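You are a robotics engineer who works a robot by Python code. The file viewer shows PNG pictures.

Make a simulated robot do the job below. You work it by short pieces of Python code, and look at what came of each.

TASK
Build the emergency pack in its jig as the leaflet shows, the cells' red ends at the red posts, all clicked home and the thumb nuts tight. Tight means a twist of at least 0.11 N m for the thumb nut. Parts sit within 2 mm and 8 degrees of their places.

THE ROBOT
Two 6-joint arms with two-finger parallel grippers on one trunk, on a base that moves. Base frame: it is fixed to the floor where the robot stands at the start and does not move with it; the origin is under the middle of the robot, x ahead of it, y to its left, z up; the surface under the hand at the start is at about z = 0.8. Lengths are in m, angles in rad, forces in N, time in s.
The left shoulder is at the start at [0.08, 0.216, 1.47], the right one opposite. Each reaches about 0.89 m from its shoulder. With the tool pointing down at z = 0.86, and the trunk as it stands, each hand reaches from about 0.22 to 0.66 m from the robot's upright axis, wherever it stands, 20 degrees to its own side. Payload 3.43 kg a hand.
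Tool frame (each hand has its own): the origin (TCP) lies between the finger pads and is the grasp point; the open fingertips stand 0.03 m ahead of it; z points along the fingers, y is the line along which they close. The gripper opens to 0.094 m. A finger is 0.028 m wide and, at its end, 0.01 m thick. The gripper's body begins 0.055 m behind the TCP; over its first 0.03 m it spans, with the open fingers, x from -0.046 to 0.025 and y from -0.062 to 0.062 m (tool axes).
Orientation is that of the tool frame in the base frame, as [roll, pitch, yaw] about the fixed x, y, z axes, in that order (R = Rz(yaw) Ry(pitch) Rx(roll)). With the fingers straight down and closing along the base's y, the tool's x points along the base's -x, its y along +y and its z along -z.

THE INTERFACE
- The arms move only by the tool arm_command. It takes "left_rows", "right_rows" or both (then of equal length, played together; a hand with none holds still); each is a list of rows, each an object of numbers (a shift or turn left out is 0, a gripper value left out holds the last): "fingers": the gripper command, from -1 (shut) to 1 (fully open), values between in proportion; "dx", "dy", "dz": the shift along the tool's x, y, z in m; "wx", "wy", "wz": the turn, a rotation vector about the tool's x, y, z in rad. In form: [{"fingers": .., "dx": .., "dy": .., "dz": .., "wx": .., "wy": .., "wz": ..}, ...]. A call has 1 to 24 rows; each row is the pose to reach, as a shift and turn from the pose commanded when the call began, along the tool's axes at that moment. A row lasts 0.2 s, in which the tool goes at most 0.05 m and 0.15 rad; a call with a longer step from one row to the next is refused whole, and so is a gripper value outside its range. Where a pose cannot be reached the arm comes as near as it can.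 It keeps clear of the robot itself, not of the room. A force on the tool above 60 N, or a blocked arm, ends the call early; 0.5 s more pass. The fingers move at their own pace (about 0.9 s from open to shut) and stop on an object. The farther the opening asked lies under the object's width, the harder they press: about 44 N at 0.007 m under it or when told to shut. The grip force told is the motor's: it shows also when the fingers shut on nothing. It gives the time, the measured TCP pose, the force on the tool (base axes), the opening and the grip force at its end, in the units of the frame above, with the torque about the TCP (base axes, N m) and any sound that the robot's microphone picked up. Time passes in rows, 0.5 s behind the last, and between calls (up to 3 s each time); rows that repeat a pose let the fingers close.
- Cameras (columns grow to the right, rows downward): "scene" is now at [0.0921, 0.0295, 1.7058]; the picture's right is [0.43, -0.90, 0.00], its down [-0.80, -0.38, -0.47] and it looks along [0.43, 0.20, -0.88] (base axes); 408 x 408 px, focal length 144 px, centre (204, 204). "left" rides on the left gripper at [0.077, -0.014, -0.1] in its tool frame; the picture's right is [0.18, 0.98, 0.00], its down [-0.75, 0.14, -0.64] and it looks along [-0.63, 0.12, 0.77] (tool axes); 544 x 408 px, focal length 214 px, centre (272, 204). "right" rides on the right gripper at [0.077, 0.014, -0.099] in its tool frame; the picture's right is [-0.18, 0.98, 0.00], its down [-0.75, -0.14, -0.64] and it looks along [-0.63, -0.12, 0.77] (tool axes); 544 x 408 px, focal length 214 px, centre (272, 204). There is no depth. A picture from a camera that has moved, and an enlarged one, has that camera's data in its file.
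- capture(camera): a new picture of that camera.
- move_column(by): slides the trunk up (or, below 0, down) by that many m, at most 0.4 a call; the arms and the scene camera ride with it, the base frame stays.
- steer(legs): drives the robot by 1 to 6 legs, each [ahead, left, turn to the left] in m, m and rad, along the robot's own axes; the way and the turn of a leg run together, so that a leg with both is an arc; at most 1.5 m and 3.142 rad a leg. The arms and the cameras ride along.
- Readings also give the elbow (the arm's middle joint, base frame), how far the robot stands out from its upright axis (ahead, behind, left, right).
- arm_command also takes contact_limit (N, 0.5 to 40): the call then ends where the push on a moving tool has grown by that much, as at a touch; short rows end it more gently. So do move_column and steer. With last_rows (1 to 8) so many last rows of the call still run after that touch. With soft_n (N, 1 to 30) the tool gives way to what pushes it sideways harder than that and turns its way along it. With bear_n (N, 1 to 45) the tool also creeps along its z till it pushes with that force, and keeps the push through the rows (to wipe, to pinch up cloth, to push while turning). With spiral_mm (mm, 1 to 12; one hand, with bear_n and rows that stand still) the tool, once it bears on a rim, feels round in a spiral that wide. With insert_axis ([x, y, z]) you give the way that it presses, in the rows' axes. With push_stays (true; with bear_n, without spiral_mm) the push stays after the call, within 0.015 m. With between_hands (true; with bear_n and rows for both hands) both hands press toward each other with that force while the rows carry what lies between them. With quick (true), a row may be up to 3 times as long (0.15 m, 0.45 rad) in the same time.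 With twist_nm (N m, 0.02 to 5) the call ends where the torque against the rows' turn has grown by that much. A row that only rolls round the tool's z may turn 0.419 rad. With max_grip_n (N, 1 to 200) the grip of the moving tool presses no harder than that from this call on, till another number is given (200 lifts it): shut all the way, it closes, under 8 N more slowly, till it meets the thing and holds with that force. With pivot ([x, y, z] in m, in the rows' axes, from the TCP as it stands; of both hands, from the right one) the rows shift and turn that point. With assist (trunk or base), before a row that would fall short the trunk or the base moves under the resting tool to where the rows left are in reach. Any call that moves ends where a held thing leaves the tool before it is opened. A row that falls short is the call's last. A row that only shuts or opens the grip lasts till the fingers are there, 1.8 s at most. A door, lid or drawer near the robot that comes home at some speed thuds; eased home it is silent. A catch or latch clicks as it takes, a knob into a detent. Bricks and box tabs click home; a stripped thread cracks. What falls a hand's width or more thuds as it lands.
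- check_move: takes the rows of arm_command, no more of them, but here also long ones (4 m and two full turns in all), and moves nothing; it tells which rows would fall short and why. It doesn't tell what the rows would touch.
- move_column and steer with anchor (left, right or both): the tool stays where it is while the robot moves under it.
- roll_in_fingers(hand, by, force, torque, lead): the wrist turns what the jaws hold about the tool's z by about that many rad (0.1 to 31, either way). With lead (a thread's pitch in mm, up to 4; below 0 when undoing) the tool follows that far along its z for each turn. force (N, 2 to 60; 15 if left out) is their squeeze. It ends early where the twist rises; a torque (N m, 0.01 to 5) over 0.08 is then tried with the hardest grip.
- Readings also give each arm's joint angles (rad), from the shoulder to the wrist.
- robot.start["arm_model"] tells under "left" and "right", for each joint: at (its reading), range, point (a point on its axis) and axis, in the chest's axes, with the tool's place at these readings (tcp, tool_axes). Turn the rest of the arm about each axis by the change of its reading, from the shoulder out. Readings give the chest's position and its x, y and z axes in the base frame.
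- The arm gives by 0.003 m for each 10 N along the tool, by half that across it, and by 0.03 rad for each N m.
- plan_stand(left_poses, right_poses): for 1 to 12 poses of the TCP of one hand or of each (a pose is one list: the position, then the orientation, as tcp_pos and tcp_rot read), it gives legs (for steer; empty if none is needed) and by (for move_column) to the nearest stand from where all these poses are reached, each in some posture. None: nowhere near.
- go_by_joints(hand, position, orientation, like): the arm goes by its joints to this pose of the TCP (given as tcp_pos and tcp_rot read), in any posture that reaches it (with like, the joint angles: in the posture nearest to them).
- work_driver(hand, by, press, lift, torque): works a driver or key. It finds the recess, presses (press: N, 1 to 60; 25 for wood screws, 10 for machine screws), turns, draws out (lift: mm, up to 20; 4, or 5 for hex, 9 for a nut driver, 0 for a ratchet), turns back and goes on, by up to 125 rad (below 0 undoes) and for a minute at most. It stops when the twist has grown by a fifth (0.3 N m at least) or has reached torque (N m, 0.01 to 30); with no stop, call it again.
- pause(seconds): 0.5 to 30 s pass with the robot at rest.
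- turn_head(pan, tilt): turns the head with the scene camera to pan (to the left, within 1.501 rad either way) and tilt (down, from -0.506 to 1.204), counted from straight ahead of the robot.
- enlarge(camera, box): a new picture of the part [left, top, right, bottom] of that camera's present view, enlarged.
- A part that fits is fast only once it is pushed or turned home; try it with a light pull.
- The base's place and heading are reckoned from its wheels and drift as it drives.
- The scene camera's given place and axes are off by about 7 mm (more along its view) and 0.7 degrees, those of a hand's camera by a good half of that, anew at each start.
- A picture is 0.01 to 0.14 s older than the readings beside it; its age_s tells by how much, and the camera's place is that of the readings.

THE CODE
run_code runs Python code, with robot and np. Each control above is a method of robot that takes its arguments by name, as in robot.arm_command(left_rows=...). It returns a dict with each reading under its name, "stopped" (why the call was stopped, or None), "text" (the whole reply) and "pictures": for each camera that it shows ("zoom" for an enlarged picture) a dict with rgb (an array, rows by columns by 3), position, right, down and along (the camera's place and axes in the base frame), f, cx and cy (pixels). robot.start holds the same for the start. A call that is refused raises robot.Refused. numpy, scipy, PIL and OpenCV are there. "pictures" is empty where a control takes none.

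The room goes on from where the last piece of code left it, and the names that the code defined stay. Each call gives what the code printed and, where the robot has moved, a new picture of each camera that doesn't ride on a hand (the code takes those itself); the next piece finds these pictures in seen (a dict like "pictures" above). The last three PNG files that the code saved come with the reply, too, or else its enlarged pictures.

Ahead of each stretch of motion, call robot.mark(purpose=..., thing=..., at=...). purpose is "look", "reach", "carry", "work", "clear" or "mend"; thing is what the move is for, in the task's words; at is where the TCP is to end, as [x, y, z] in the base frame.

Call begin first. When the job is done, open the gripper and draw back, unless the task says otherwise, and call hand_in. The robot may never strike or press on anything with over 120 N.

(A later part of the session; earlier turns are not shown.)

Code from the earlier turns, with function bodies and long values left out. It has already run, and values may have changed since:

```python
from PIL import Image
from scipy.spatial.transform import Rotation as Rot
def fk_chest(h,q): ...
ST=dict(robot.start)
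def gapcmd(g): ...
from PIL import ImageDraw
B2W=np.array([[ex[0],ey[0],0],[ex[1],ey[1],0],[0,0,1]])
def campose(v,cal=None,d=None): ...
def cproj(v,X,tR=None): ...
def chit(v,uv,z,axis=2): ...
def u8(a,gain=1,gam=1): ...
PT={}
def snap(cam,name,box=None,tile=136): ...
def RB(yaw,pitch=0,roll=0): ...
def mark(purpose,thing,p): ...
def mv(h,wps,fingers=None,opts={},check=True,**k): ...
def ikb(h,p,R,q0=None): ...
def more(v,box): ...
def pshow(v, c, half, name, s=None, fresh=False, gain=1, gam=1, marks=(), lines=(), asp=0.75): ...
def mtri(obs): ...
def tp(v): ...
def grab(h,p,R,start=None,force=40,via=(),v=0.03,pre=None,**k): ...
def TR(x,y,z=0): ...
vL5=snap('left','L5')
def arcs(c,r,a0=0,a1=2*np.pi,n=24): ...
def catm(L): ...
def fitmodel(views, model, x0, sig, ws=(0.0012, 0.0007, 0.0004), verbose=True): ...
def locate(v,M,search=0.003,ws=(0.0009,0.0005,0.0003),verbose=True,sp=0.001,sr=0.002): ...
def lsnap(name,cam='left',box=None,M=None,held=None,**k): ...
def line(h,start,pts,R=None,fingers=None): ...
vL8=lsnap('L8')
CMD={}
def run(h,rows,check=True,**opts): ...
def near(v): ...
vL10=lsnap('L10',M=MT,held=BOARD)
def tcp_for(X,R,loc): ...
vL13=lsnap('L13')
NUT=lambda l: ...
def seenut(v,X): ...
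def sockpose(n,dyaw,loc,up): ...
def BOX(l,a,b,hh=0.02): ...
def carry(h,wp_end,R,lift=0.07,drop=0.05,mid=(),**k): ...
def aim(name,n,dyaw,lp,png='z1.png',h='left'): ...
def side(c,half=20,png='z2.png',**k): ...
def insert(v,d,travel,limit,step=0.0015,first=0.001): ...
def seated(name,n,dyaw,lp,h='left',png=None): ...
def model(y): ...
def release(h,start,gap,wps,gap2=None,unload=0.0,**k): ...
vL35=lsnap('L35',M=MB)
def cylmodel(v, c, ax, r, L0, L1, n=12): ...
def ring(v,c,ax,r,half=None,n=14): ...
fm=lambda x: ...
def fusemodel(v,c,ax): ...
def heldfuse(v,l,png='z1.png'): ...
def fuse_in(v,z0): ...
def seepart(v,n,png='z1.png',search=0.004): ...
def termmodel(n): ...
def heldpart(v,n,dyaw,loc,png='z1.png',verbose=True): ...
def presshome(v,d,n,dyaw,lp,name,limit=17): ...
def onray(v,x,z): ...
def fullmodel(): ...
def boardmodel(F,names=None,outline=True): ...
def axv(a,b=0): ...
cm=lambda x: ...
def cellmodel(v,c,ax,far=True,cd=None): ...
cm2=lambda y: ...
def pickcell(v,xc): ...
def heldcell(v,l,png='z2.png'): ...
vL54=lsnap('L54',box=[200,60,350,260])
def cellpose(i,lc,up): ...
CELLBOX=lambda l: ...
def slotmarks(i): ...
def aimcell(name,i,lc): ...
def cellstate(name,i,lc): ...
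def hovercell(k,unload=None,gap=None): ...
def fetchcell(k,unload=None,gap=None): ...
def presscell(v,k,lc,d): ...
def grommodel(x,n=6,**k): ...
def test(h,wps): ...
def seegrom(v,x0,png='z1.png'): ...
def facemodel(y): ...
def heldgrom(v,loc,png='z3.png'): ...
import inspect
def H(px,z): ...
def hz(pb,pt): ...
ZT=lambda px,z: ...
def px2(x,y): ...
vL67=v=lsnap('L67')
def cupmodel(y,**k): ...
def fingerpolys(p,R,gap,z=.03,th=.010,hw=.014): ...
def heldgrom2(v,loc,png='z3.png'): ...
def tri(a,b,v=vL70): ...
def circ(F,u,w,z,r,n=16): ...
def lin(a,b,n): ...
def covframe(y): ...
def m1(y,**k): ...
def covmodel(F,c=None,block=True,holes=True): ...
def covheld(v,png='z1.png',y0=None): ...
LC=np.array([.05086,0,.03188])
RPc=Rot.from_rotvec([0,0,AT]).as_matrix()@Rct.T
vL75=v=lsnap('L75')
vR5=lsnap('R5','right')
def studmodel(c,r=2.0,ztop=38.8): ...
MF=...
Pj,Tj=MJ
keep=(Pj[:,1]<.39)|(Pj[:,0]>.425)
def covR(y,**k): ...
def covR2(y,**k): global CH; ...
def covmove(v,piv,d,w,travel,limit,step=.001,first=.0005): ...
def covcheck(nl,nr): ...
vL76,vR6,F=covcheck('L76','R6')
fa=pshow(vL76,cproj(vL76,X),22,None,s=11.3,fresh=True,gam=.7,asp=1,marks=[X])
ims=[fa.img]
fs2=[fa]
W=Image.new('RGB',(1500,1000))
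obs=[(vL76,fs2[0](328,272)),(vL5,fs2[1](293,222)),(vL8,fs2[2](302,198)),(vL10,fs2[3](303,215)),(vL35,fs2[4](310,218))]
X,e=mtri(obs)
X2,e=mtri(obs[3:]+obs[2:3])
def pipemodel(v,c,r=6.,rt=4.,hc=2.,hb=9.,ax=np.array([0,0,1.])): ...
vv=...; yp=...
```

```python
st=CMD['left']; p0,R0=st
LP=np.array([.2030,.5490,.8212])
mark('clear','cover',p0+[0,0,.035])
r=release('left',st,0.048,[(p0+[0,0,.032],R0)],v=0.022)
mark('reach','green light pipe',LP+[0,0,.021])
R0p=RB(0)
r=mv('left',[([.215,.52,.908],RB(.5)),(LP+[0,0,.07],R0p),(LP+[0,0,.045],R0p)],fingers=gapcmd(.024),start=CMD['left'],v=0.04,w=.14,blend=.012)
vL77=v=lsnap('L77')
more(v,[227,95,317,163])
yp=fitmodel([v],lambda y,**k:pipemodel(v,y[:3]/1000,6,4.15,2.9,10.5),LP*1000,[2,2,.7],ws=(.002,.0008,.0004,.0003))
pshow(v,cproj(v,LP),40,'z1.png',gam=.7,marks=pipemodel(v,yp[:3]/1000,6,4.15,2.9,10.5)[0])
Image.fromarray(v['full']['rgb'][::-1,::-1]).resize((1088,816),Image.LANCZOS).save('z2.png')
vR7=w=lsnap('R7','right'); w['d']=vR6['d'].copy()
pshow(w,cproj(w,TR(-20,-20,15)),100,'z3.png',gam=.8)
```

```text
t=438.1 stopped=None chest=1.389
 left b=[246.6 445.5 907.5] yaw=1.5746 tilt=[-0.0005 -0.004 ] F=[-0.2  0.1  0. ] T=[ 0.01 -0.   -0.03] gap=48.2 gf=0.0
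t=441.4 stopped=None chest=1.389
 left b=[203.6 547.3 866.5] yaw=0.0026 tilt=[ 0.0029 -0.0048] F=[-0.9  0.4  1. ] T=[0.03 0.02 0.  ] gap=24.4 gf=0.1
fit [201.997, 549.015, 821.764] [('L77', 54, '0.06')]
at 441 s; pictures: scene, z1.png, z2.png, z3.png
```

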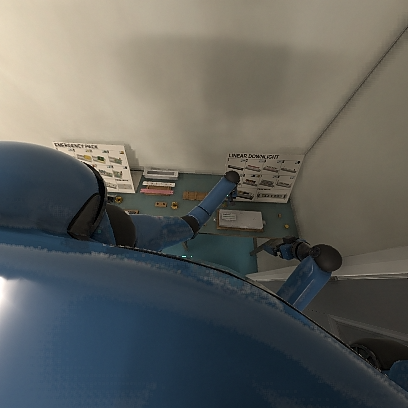

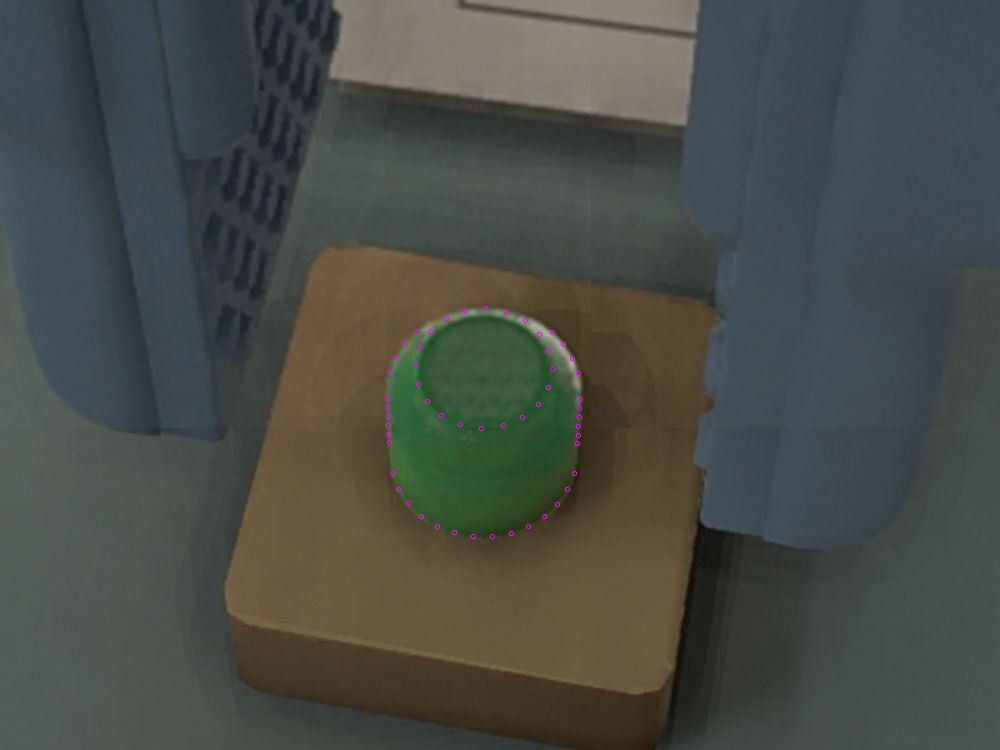

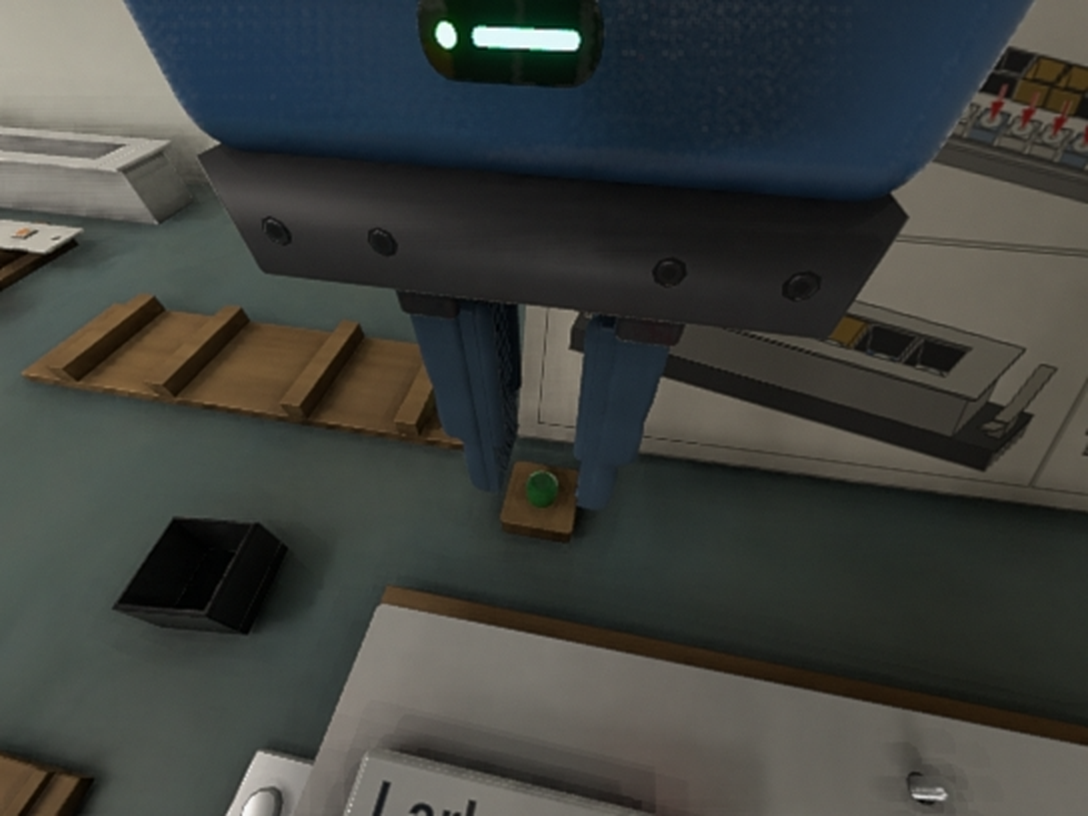

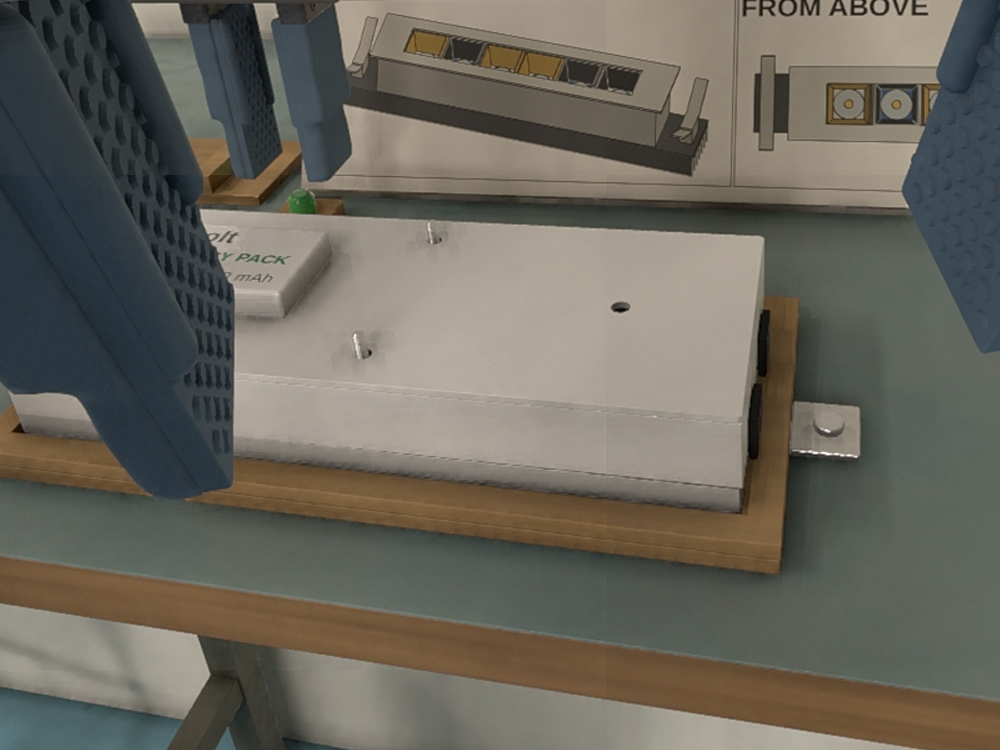

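```python
LP=np.array([.2020,.5491,.8215])
gp=LP+[0,0,.0215]
mark('reach','green light pipe',gp)
r=grab('left',gp,R0p,start=near(vL77),force=30,v=0.013)
vL78=v=lsnap('L78'); more(v,[227,110,317,178])
def heldpipe(v,loc,png='z1.png',peg=None):
    p,R=tp(v); m=v.pop('mask',None); more(v,[227,110,317,178])
    def model(y,**k):
        c=p+R@(y[:3]/1000); ax=-R[:,2]
        return catm([ring(v,c,ax,.0041,None,20),ring(v,c-ax*.0105,ax,.006,1.0,12)])
    y=fitmodel([v],model,np.array(loc)*1000,[1,.3,.5],ws=(.0009,.0005,.0003))
    if m is not None: v['mask']=m
    if png: pshow(v,cproj(v,p+R@(y/1000+[0,0,.008])),36,png,s=12,marks=model(y)[0],gam=.7)
    return y/1000
lp=heldpipe(v,[0,0,.0215],png=None); print(tp(v)[0]*1000)
assert abs(ST['left_finger_gap']-.0115)<.002
HP=TR(17.4,0.1,30.4)
mark('carry','green light pipe',tcp_for(HP+[0,0,.0105],R0p,lp))
p0,R0=CMD['left']
hv=tcp_for(HP+[0,.002,.0105+.016],R0p,lp); print(hv)
r=mv('left',[(p0+[0,0,.016],R0)],start=CMD['left'],v=0.01)
vL79=v=lsnap('L79'); lp=heldpipe(v,lp)
vR8=w=lsnap('R8','right'); w['d']=vR6['d'].copy()
pshow(w,cproj(w,LP+[0,0,.008]),14,'z2.png',fresh=True,gam=.8)
```

```text
t=443.7 stopped=None chest=1.389
 left b=[202.3 549.5 842.5] yaw=-0.0069 tilt=[ 0.0002 -0.0049] F=[1.  0.6 0.5] T=[-0.03  0.01 -0.02] gap=10.6 gf=23.8
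fit [-0.64, 0.032, 21.361] [('L78', 30, '0.09')]
[202.30283888 549.45469494 842.52096642]
[0.3735963  0.44441564 0.89250995]
t=444.6 stopped=None chest=1.389
 left b=[201.9 550.  858.2] yaw=-0.0053 tilt=[ 0.0015 -0.005 ] F=[-0.3  0.1  0. ] T=[ 0.02  0.   -0.02] gap=10.6 gf=23.6
fit [-0.963, 0.039, 21.436] [('L79', 30, '0.07')]
at 445 s; pictures: scene, z1.png, z2.png
```

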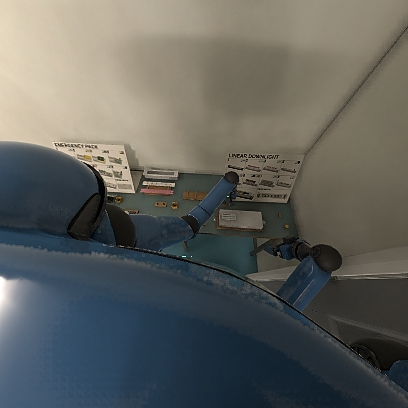

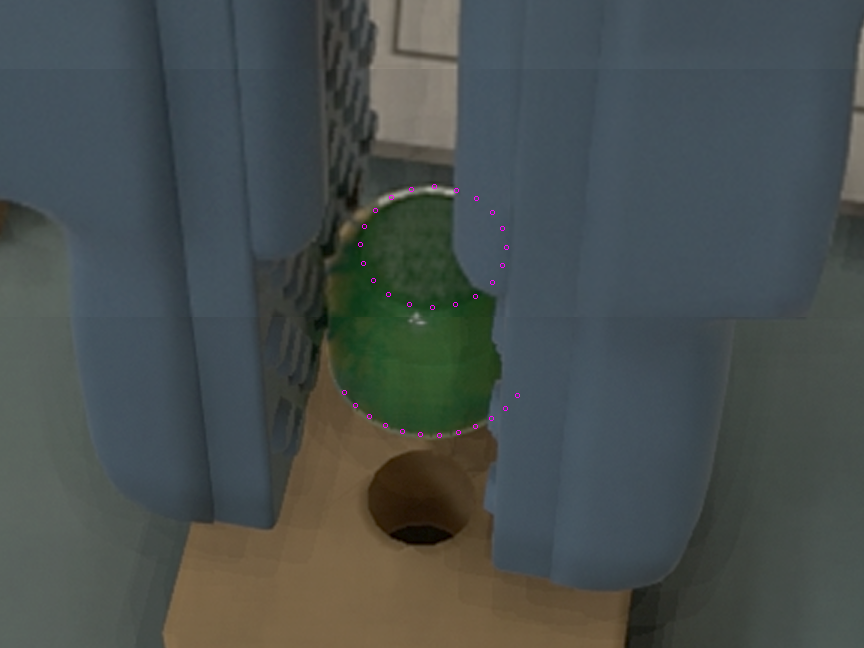

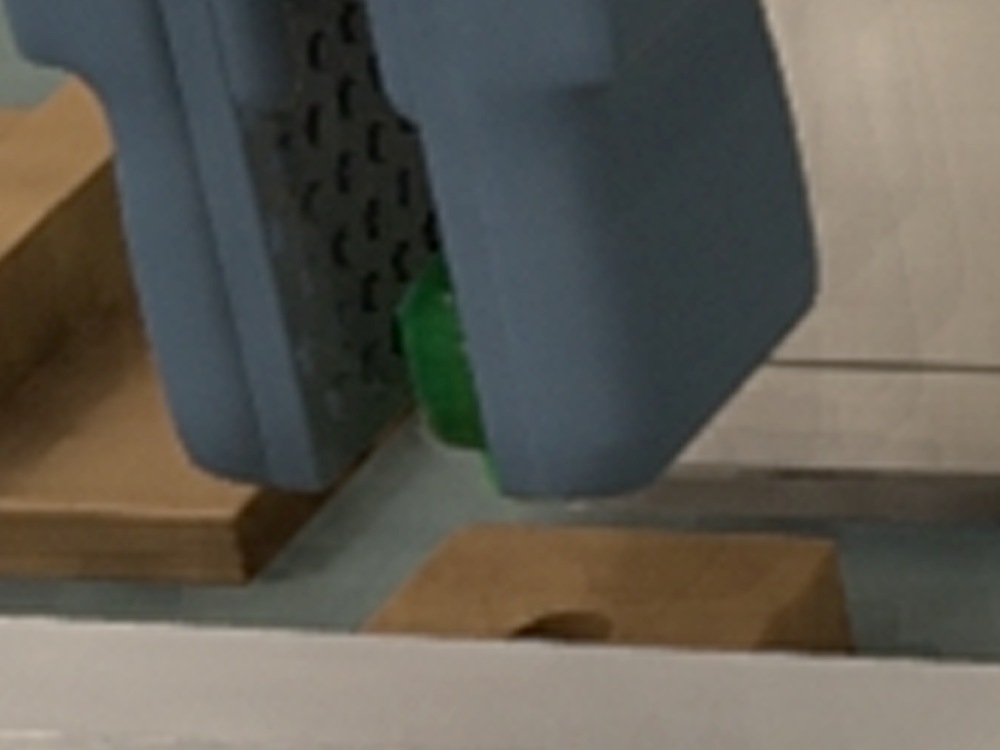

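```python
p0,R0=CMD['left']
hv=tcp_for(HP+[0,.001,.0105+.011],R0p,lp); print(hv)
r=mv('left',[(p0+[.005,-.003,.05],R0p),(hv+[0,0,.022],R0p),(hv,R0p)],start=CMD['left'],v=0.035,blend=.012)
hp=[lp+np.array([a,b,c])/1000 for a in(-7,7) for b in(-7,7) for c in(0,18)]
vL80=v=lsnap('L80',held=hp); lp=heldpipe(v,lp,png=None)
FC=lambda u,w,z=0:TR(-58.5+u,.1+w,30.4+z)
MC=covmodel(FC,holes=False,block=False); MC=catm([MC,circ(FC,76,0,0,3.2)])
locate(v,MC,search=.004)
p,R=tp(v); print('pipe top',(p+R@lp-FC(76,0))*1000)
pshow(v,cproj(v,FC(76,0,6)),30,'z1.png',fresh=True,gam=.8,marks=MC[0])
pshow(v,cproj(v,FC(60,0,6)),170,'z3.png',gam=.8,marks=MC[0])
vR9=w=lsnap('R9','right'); w['d']=vR6['d'].copy(); locate(w,catm([(Pj[keep],Tj[keep]),lin(FC(-30,48.1),FC(115,48.1),30),lin(FC(119,-44),FC(119,44),20),circ(FC,76,0,0,3.2)]),sp=.0007,sr=.001)
fr=pshow(w,cproj(w,FC(76,0,6)),14,'z2.png',fresh=True,gam=.8,marks=circ(FC,76,0,0,3.2)[0])
```

```text
[0.37360358 0.44309272 0.88758477]
t=447.0 stopped=None chest=1.389
 left b=[373.6 441.6 887.5] yaw=-0.0073 tilt=[ 0.0008 -0.0056] F=[-0.1  0.3  0.6] T=[-0.04  0.01 -0.01] gap=10.6 gf=23.7
fit [-0.896, -0.021, 21.622] [('L80', 30, '0.07')]
locate L80 [ 0.9 -2.   0.2 -0.5 -0.  -4.9] n 105/115 med 0.02 in.15 0.87 tcp [374.82 439.61 887.6 ] yaw -0.0122 tilt [ 0.0008 -0.0061]
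pipe top [ 1.20159112 -2.68590516 21.31925595]
locate R9 [ 0.2  0.9 -1.  -0.1  0.6 -0.1] n 160/161 med 0.13 in.15 0.56 tcp [413.46 264.29 988.46] yaw 0.3975 tilt [-0.1621  0.3746]
at 447 s; pictures: scene, z1.png, z3.png, z2.png
```

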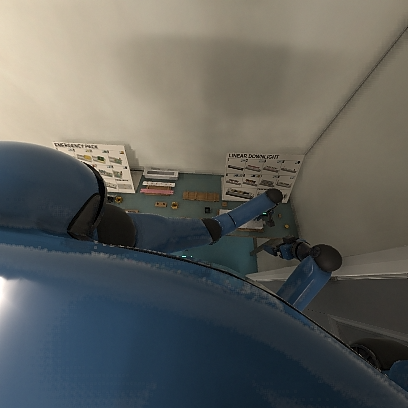

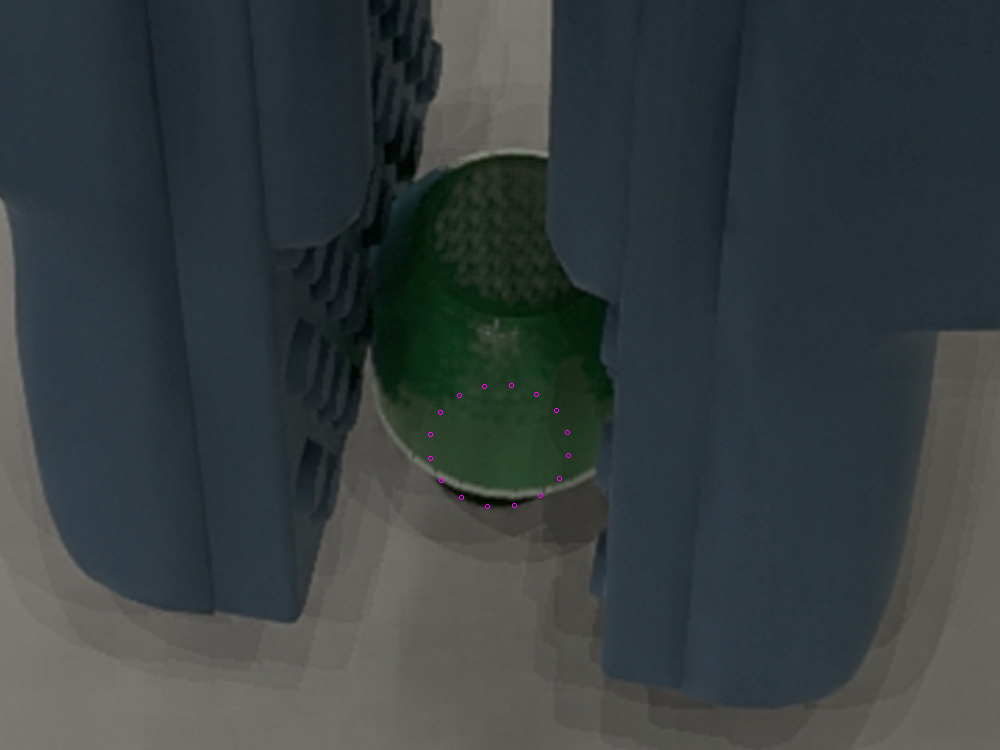

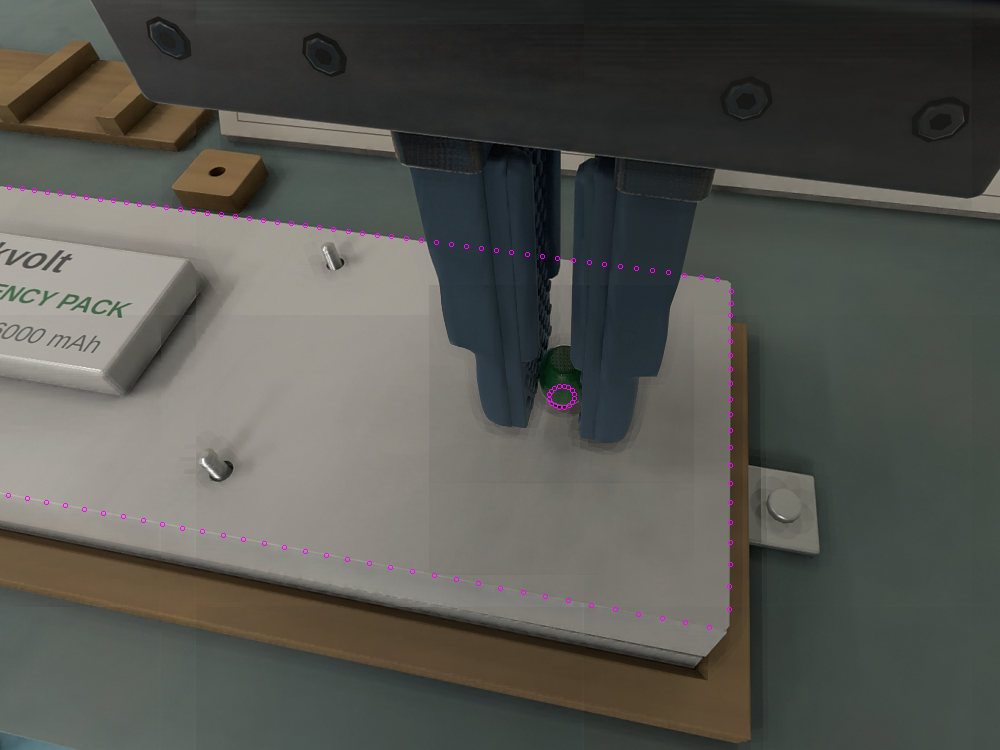

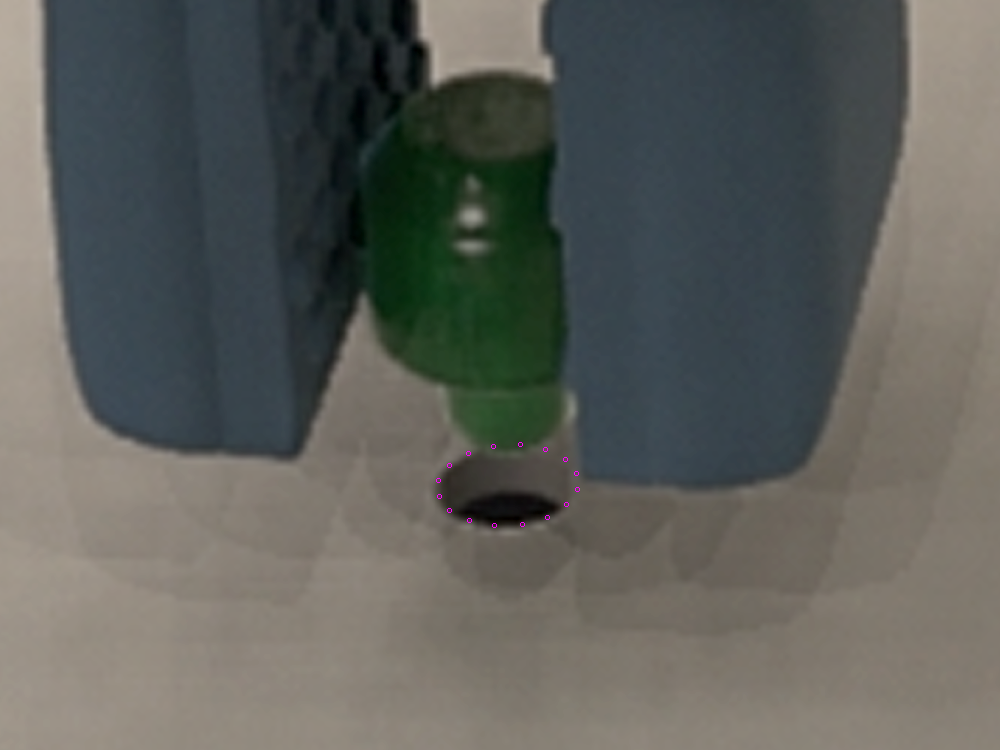

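```python
fl=pshow(vL80,cproj(vL80,FC(76,0,6)),30,None,gam=.8)
p,R=tp(vL80); c0=p+R@lp
ml=vL80.pop('mask',None); mr=vR9.pop('mask',None)
ax=np.array([0,0,1.])
def modL(c): return catm([ring(vL80,c,ax,.0041,1.2,10),ring(vL80,c-ax*.0105,ax,.006,.9,12)])
def modR(c):
    s=cylmodel(vR9,c,ax,.006,-.009,-.004,6); k=s[0][:,0]<c[0]
    P,T=ring(vR9,c,ax,.0041,None,20); k2=P[:,0]<c[0]+.0025
    P3,T3=ring(vR9,c-ax*.0105,ax,.006,1.2,14); k3=P3[:,0]<c[0]+.003
    return catm([(s[0][k],s[1][k]),(P[k2],T[k2]),(P3[k3],T3[k3])])
def off(M,y): return M[0]+np.array(y)/1000,M[1]
ML,MR=modL(c0),modR(c0)
yl=fitmodel([vL80],lambda y,**k:off(ML,y),[0,0,0],[1,1,.2],ws=(.0006,.0003))
yr=fitmodel([vR9],lambda y,**k:off(MR,y),[0,0,0],[1,1,.2],ws=(.0012,.0006,.0003))
X,e=mtri([(vL80,cproj(vL80,c0+yl/1000)),(vR9,cproj(vR9,c0+yr/1000))]); print('pipe top',(X-FC(76,0))*1000,e)
Hc=circ(FC,76,0,0,3.2); k=Hc[0][:,1]<FC(76,0)[1]-.002
hl=fitmodel([vL80],lambda y,**kk:off((Hc[0][k],Hc[1][k]),y),[0,0,0],[.5,1,.05],ws=(.0006,.0003))
hr=fitmodel([vR9],lambda y,**kk:off(Hc,y),[0,0,0],[1,1,.05],ws=(.0006,.0003))
pg=fitmodel([vR9],lambda y,**kk:cylmodel(vR9,X+[y[0]/1000,0,0],ax,y[1]/1000,-.0150,-.0135,5),[0,2.9],[1,.5],ws=(.0008,.0004))
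vL80['mask']=ml
pshow(vR9,cproj(vR9,FC(76,0,6)),14,'z2.png',gam=.8,marks=np.r_[off(MR,yr)[0],[X-ax*.0105,X-ax*.0165]])
```

```text
fit [0.002, -0.018, 0.042] [('L80', 22, '0.07')]
fit [-0.212, 0.527, 0.009] [('R9', 29, '0.08')]
pipe top [ 1.23483093 -3.10683023 21.94611249] [0.03 0.03]
fit [-0.075, 0.482, 0.001] [('L80', 5, '0.06')]
fit [-0.04, -0.07, -0.001] [('R9', 16, '0.10')]
fit [-0.387, 2.565] [('R9', 10, '0.02')]
at 447 s; pictures: z2.png
```

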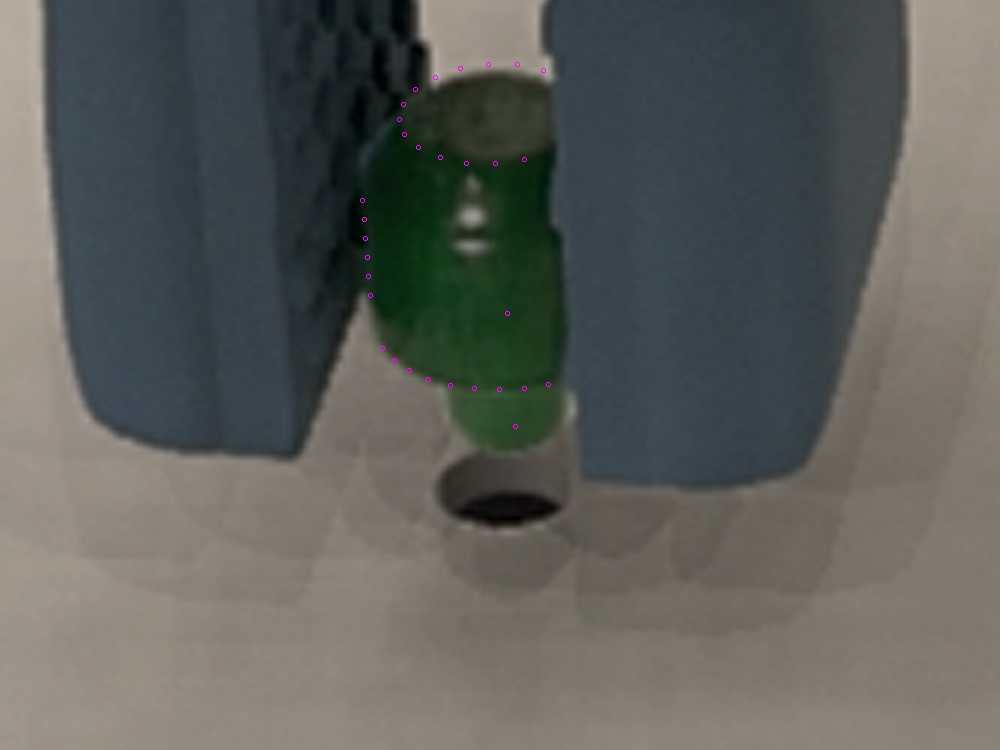

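```python
mark('work','green light pipe',tcp_for(FC(76,0,10.5),R0p,lp))
st=near(vL80); p=st[0]+[-.0012,.0031,0]
pts=[p-[0,0,.001],p-[0,0,.003]]+[p-[0,0,z] for z in np.linspace(.004,.022,16)]
r=run('left',line('left',st,pts),contact_limit=16)
def pipecheck(nl,nr):
    v=lsnap(nl,held=hp); l=heldpipe(v,lp,png=None); locate(v,MC,search=.004)
    p,R=tp(v); print('pipe top',(p+R@l-FC(76,0))*1000)
    pshow(v,cproj(v,FC(76,0,6)),30,'z1.png',fresh=True,gam=.8)
    w=lsnap(nr,'right',box=[0,0,0,0]); w['d']=vR9['d'].copy()
    pshow(w,cproj(w,FC(76,0,6)),14,'z2.png',fresh=True,gam=.8); return v,w
vL81,w=pipecheck('L81','Rx')
```

```text
t=450.9 stopped=stopped in row 17 (left hand): the force on the tool changed by as much as was asked; the commanded pose now lies on the row's line, as far along as the tool got chest=1.388
 left b=[374.4 445.  876.5] yaw=-0.0058 tilt=[ 0.0015 -0.0032] F=[-1.1 -0.1  2.3] T=[-0.   -0.01  0.  ] gap=10.6 gf=23.6
  >> heard: snap | stopped in row 17 (left hand): the force on the tool changed by as much as was asked; the commanded pose now lies on the row's line, as far along as the tool got
  (CMD reset)
fit [-0.847, 0.226, 21.638] [('L81', 30, '0.07')]
locate L81 [-1.  -2.2 -0.5 -0.6  1.  -5.8] n 100/109 med 0.02 in.15 0.85 tcp [373.76 442.8  875.99] yaw -0.0115 tilt [ 0.0005 -0.0038]
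pipe top [-0.11509134  0.51479148  9.69690427]
at 451 s; pictures: scene, z1.png, z2.png
```

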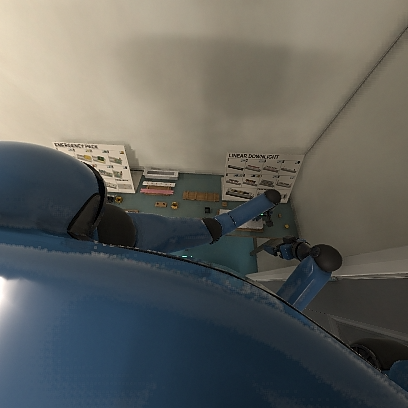

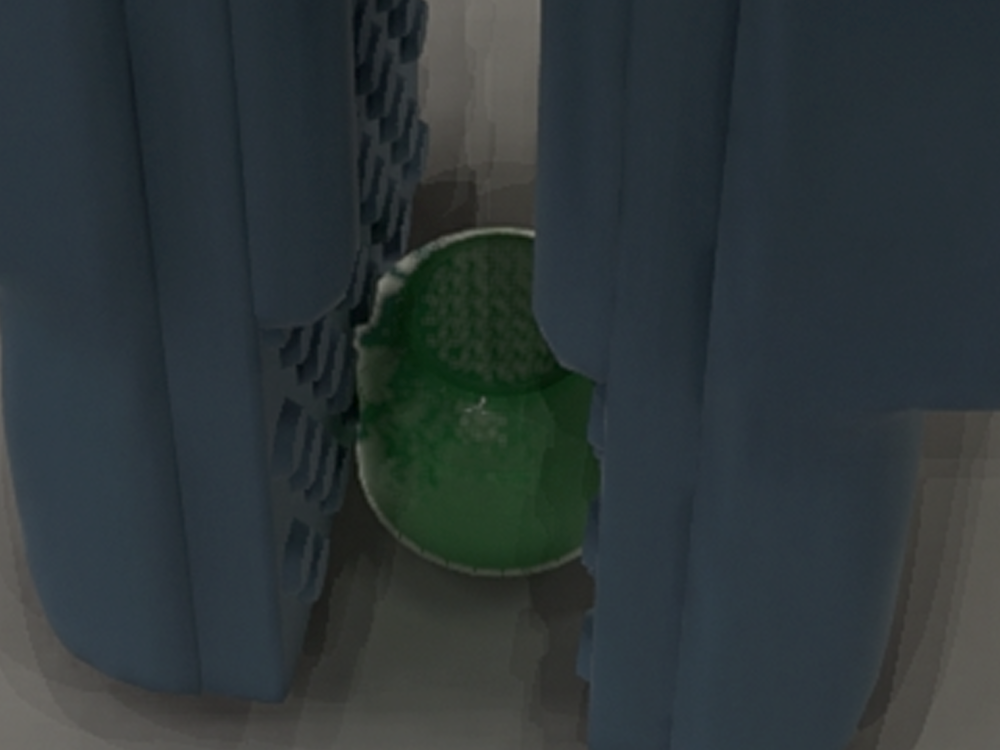

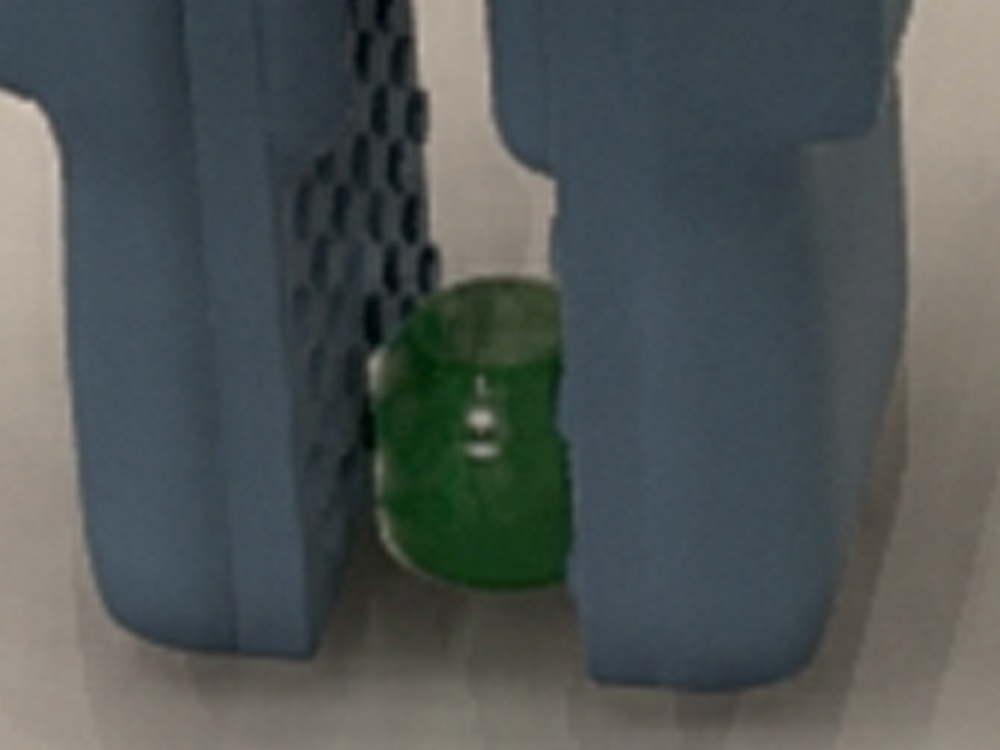

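```python
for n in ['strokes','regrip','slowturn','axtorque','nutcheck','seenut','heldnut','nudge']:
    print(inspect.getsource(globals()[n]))
print(NUT,BOX)
W=Image.new('RGB',(1632,612))
for i,v in enumerate((vR9,vL80)):
    I=Image.fromarray(u8(v['full']['rgb'][::-1,::-1].astype(float),1.1,.7)).resize((816,612),Image.LANCZOS); D_=ImageDraw.Draw(I)
    for X in (.60,.62,.64,.66):
        for Y in (.35,.45,.55):
            uv=cproj(v,np.array([X,Y,.8013])); x,y=(543-uv[0])*1.5,(407-uv[1])*1.5; D_.ellipse([x-1,y-1,x+1,y+1],fill=(255,0,255))
    W.paste(I,(816*i,0))
W.save('z1.png')
```

```text
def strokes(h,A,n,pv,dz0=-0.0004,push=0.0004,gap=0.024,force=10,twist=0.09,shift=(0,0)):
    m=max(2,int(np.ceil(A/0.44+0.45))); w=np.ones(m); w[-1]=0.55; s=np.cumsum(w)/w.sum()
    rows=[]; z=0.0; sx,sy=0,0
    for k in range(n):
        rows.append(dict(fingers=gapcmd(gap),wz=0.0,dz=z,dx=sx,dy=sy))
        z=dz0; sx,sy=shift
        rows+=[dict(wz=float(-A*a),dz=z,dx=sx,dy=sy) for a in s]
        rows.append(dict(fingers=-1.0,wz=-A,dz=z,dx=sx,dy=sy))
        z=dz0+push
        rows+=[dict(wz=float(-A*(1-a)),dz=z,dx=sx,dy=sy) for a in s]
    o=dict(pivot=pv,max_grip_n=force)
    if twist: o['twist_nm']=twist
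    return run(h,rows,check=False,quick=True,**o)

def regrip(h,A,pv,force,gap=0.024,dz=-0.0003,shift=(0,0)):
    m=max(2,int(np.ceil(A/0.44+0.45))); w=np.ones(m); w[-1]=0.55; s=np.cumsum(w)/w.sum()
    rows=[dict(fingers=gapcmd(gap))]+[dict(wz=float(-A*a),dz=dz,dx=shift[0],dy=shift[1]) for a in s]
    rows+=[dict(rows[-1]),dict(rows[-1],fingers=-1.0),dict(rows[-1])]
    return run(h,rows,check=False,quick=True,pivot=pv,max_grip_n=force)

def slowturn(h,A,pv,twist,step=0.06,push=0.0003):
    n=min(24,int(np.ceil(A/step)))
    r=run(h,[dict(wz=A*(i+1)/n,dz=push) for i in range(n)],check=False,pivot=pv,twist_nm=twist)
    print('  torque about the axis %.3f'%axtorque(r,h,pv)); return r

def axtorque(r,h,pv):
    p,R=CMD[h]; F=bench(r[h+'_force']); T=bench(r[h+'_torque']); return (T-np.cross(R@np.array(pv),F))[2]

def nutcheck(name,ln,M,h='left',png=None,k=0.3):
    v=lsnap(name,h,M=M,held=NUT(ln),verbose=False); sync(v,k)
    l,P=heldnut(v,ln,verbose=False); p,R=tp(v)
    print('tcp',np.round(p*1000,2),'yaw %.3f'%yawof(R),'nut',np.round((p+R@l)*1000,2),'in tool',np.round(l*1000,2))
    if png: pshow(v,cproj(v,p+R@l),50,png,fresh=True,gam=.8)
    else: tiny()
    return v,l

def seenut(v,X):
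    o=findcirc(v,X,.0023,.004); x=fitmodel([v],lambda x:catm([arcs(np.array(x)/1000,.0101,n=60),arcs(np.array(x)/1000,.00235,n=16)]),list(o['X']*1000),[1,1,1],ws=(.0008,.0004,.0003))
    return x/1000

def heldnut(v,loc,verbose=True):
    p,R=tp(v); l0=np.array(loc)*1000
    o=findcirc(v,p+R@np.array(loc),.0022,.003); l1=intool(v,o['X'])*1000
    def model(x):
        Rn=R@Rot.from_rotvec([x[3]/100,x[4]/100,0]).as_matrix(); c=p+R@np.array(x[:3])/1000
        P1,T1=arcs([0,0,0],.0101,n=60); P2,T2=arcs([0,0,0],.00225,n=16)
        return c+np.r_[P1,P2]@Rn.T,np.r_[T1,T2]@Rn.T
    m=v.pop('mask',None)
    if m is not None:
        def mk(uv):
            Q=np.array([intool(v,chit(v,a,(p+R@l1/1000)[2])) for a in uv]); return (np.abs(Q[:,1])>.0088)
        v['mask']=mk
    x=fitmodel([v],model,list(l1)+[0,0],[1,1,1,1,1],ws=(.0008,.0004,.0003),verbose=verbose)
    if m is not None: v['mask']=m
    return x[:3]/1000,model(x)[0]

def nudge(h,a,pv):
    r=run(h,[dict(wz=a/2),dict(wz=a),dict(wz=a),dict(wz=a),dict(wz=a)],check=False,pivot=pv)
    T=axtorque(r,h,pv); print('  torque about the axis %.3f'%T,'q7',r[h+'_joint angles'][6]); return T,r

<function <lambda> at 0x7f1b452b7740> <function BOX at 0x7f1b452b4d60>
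at 451 s; pictures: z1.png
```

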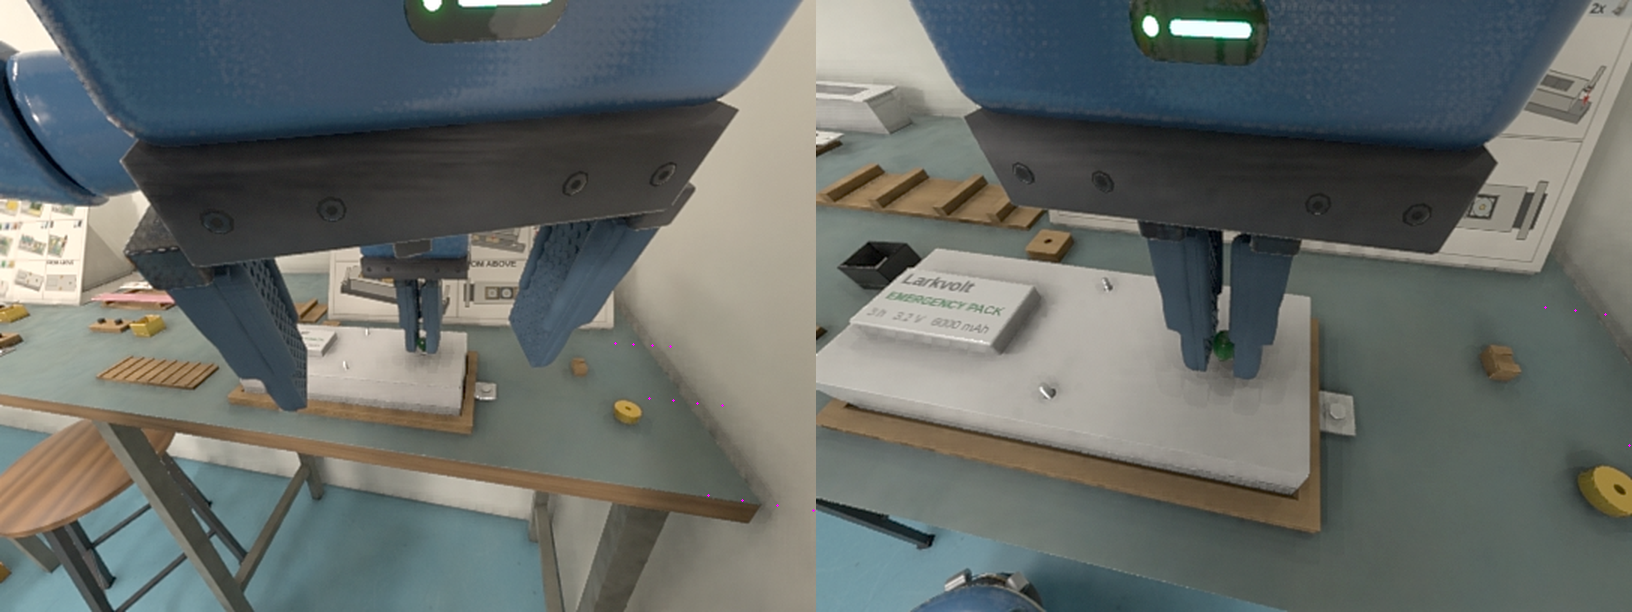

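```python
print([np.round(chit(vL13,px2(*p),0.0)*1000) for p in((830,492),(870,535),(903,566))])
pshow(vR9,np.array([543-440,407-300]),110,'z1.png',gam=.7,fresh=True,marks=[np.array([X,Y,0]) for X in(.62,.64,.66) for Y in (.5,.6,.7)]+[np.array([X,Y,.8013]) for X in(.62,.64) for Y in (.35,.4,.45)])
z=robot.enlarge(camera='scene',box=[240,170,308,238]); zz=z['pictures']['zoom']; Image.fromarray(zz['rgb']).resize((900,900),Image.LANCZOS).save('z2.png')
print(seenut(vR9,PT['nR'])*1000)
pshow(vL77,np.array([543-500,407-200]),40,None)
q=ikb('right',[.569,.423,.8365],RB(-np.pi/2)); print(np.round(q[0],2),q[1],q[2])
print(ST['right_joint angles'])
```

```text
[array([626., 360.,  -0.]), array([602., 245.,   0.]), array([594., 165.,  -0.])]
fit [568.701, 423.108, 812.297] [('R9', 76, '0.04')]
[568.7010311  423.10752121 812.29681149]
[ 0.16  0.39  0.    1.21 -0.   -1.6   1.05] 1.0607989535899528e-10 [array([ 0.323, -0.002,  1.491]), array([ 0.323, -0.002,  1.389]), array([0.344, 0.034, 1.288]), array([0.41 , 0.147, 1.068]), array([0.461, 0.236, 1.034]), array([0.569, 0.423, 1.042]), array([0.569, 0.423, 0.972])]
[0.201, -0.258, 0.0, 2.429, 0.365, -1.906, -0.803]
at 451 s; pictures: z1.png, z2.png
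```

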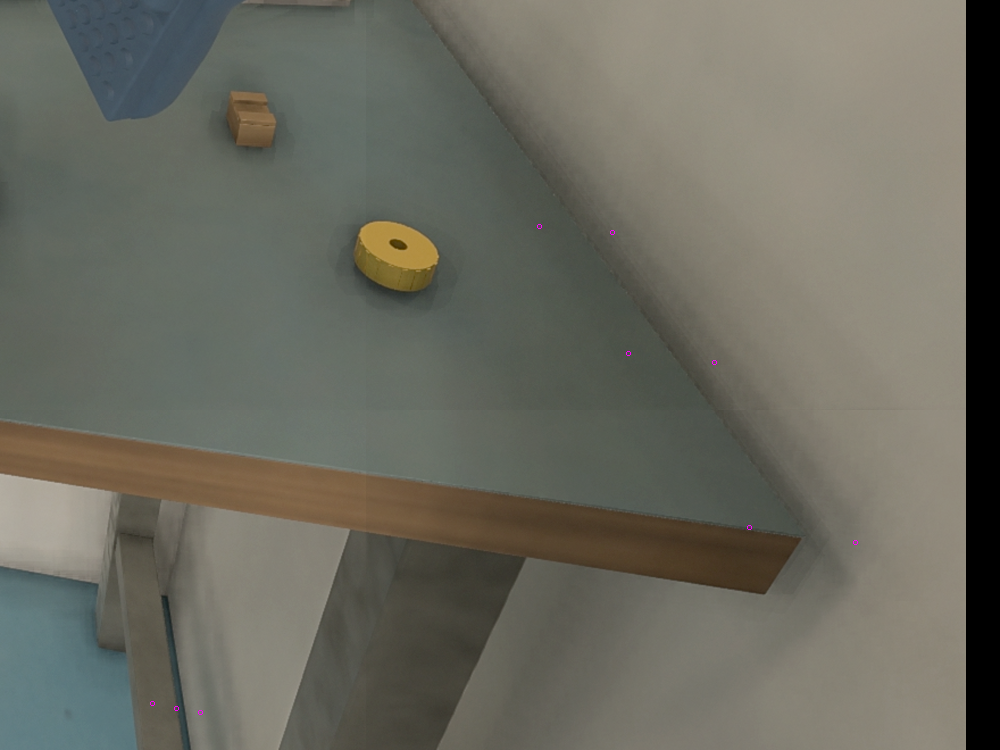

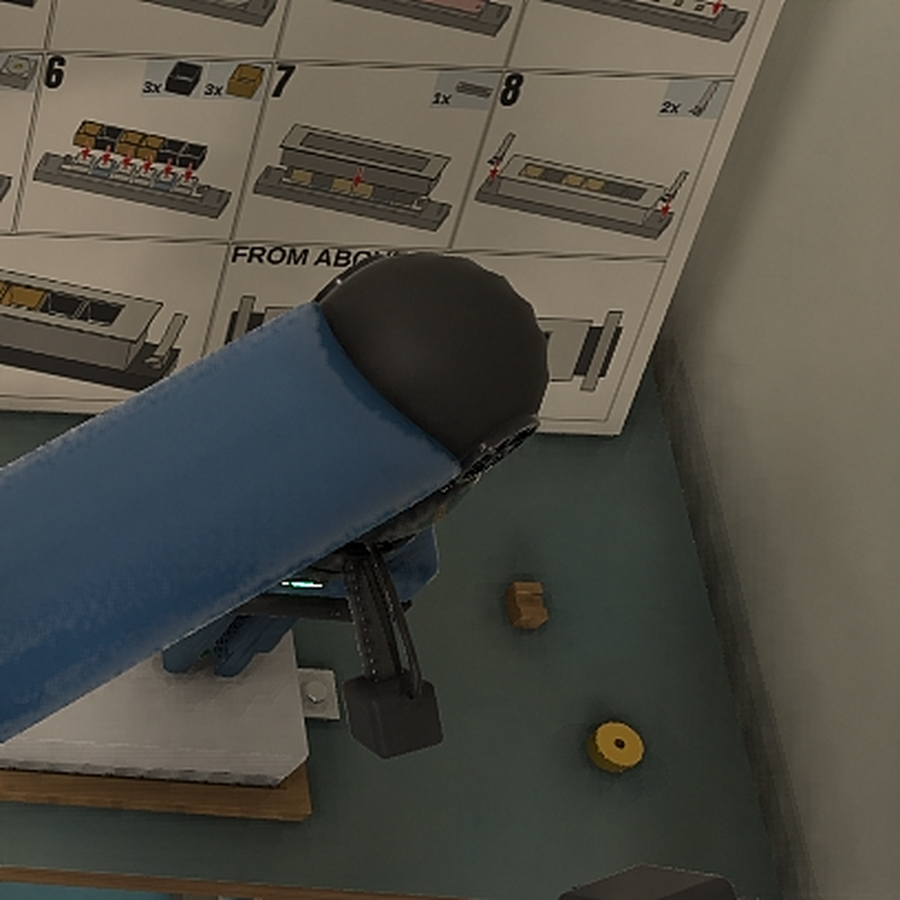

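```python
print('L13',[np.round(chit(vL13,px2(*p),0.0)*1000) for p in((876,577),(892,593),(905,565))])
print('L54',[np.round(chit(vL54,px2(*p),0.0)*1000) for p in((841,772),(846,800),(900,808))])
vS3=snap('scene','S3',[200,200,408,340])
print(campose(vS3)[0])
ch=np.array(ST['chest position'])
pts=[np.round(B2W.T@(a+ch),3) for a in fk_chest('right',ST['right_joint angles'])[2]]; print(pts)
L=[[np.array([x,y,z]) for z in (0,.5,1.0,1.2,1.4)] for x,y in ((.513,.2),(.513,.16))]
pshow(vS3,np.array([320,265]),88,'z1.png',gam=.7,lines=L,marks=pts+list(q[2]))
pshow(vL13,px2(900,540),70,'z2.png',gam=.7,lines=L)
```

```text
L13 [array([522., 185.,  -0.]), array([519., 148.,   0.]), array([600., 164.,  -0.])]
L54 [array([584., 419.,   0.]), array([583., 384.,   0.]), array([667., 389.,   0.])]
[0.09760544 0.09959687 1.62156683]
[array([ 0.323, -0.002,  1.491]), array([ 0.323, -0.002,  1.389]), array([ 0.308, -0.025,  1.284]), array([ 0.293, -0.05 ,  1.029]), array([0.349, 0.038, 1.056]), array([0.445, 0.189, 1.178]), array([0.433, 0.215, 1.114])]
at 451 s; pictures: z1.png, z2.png
```

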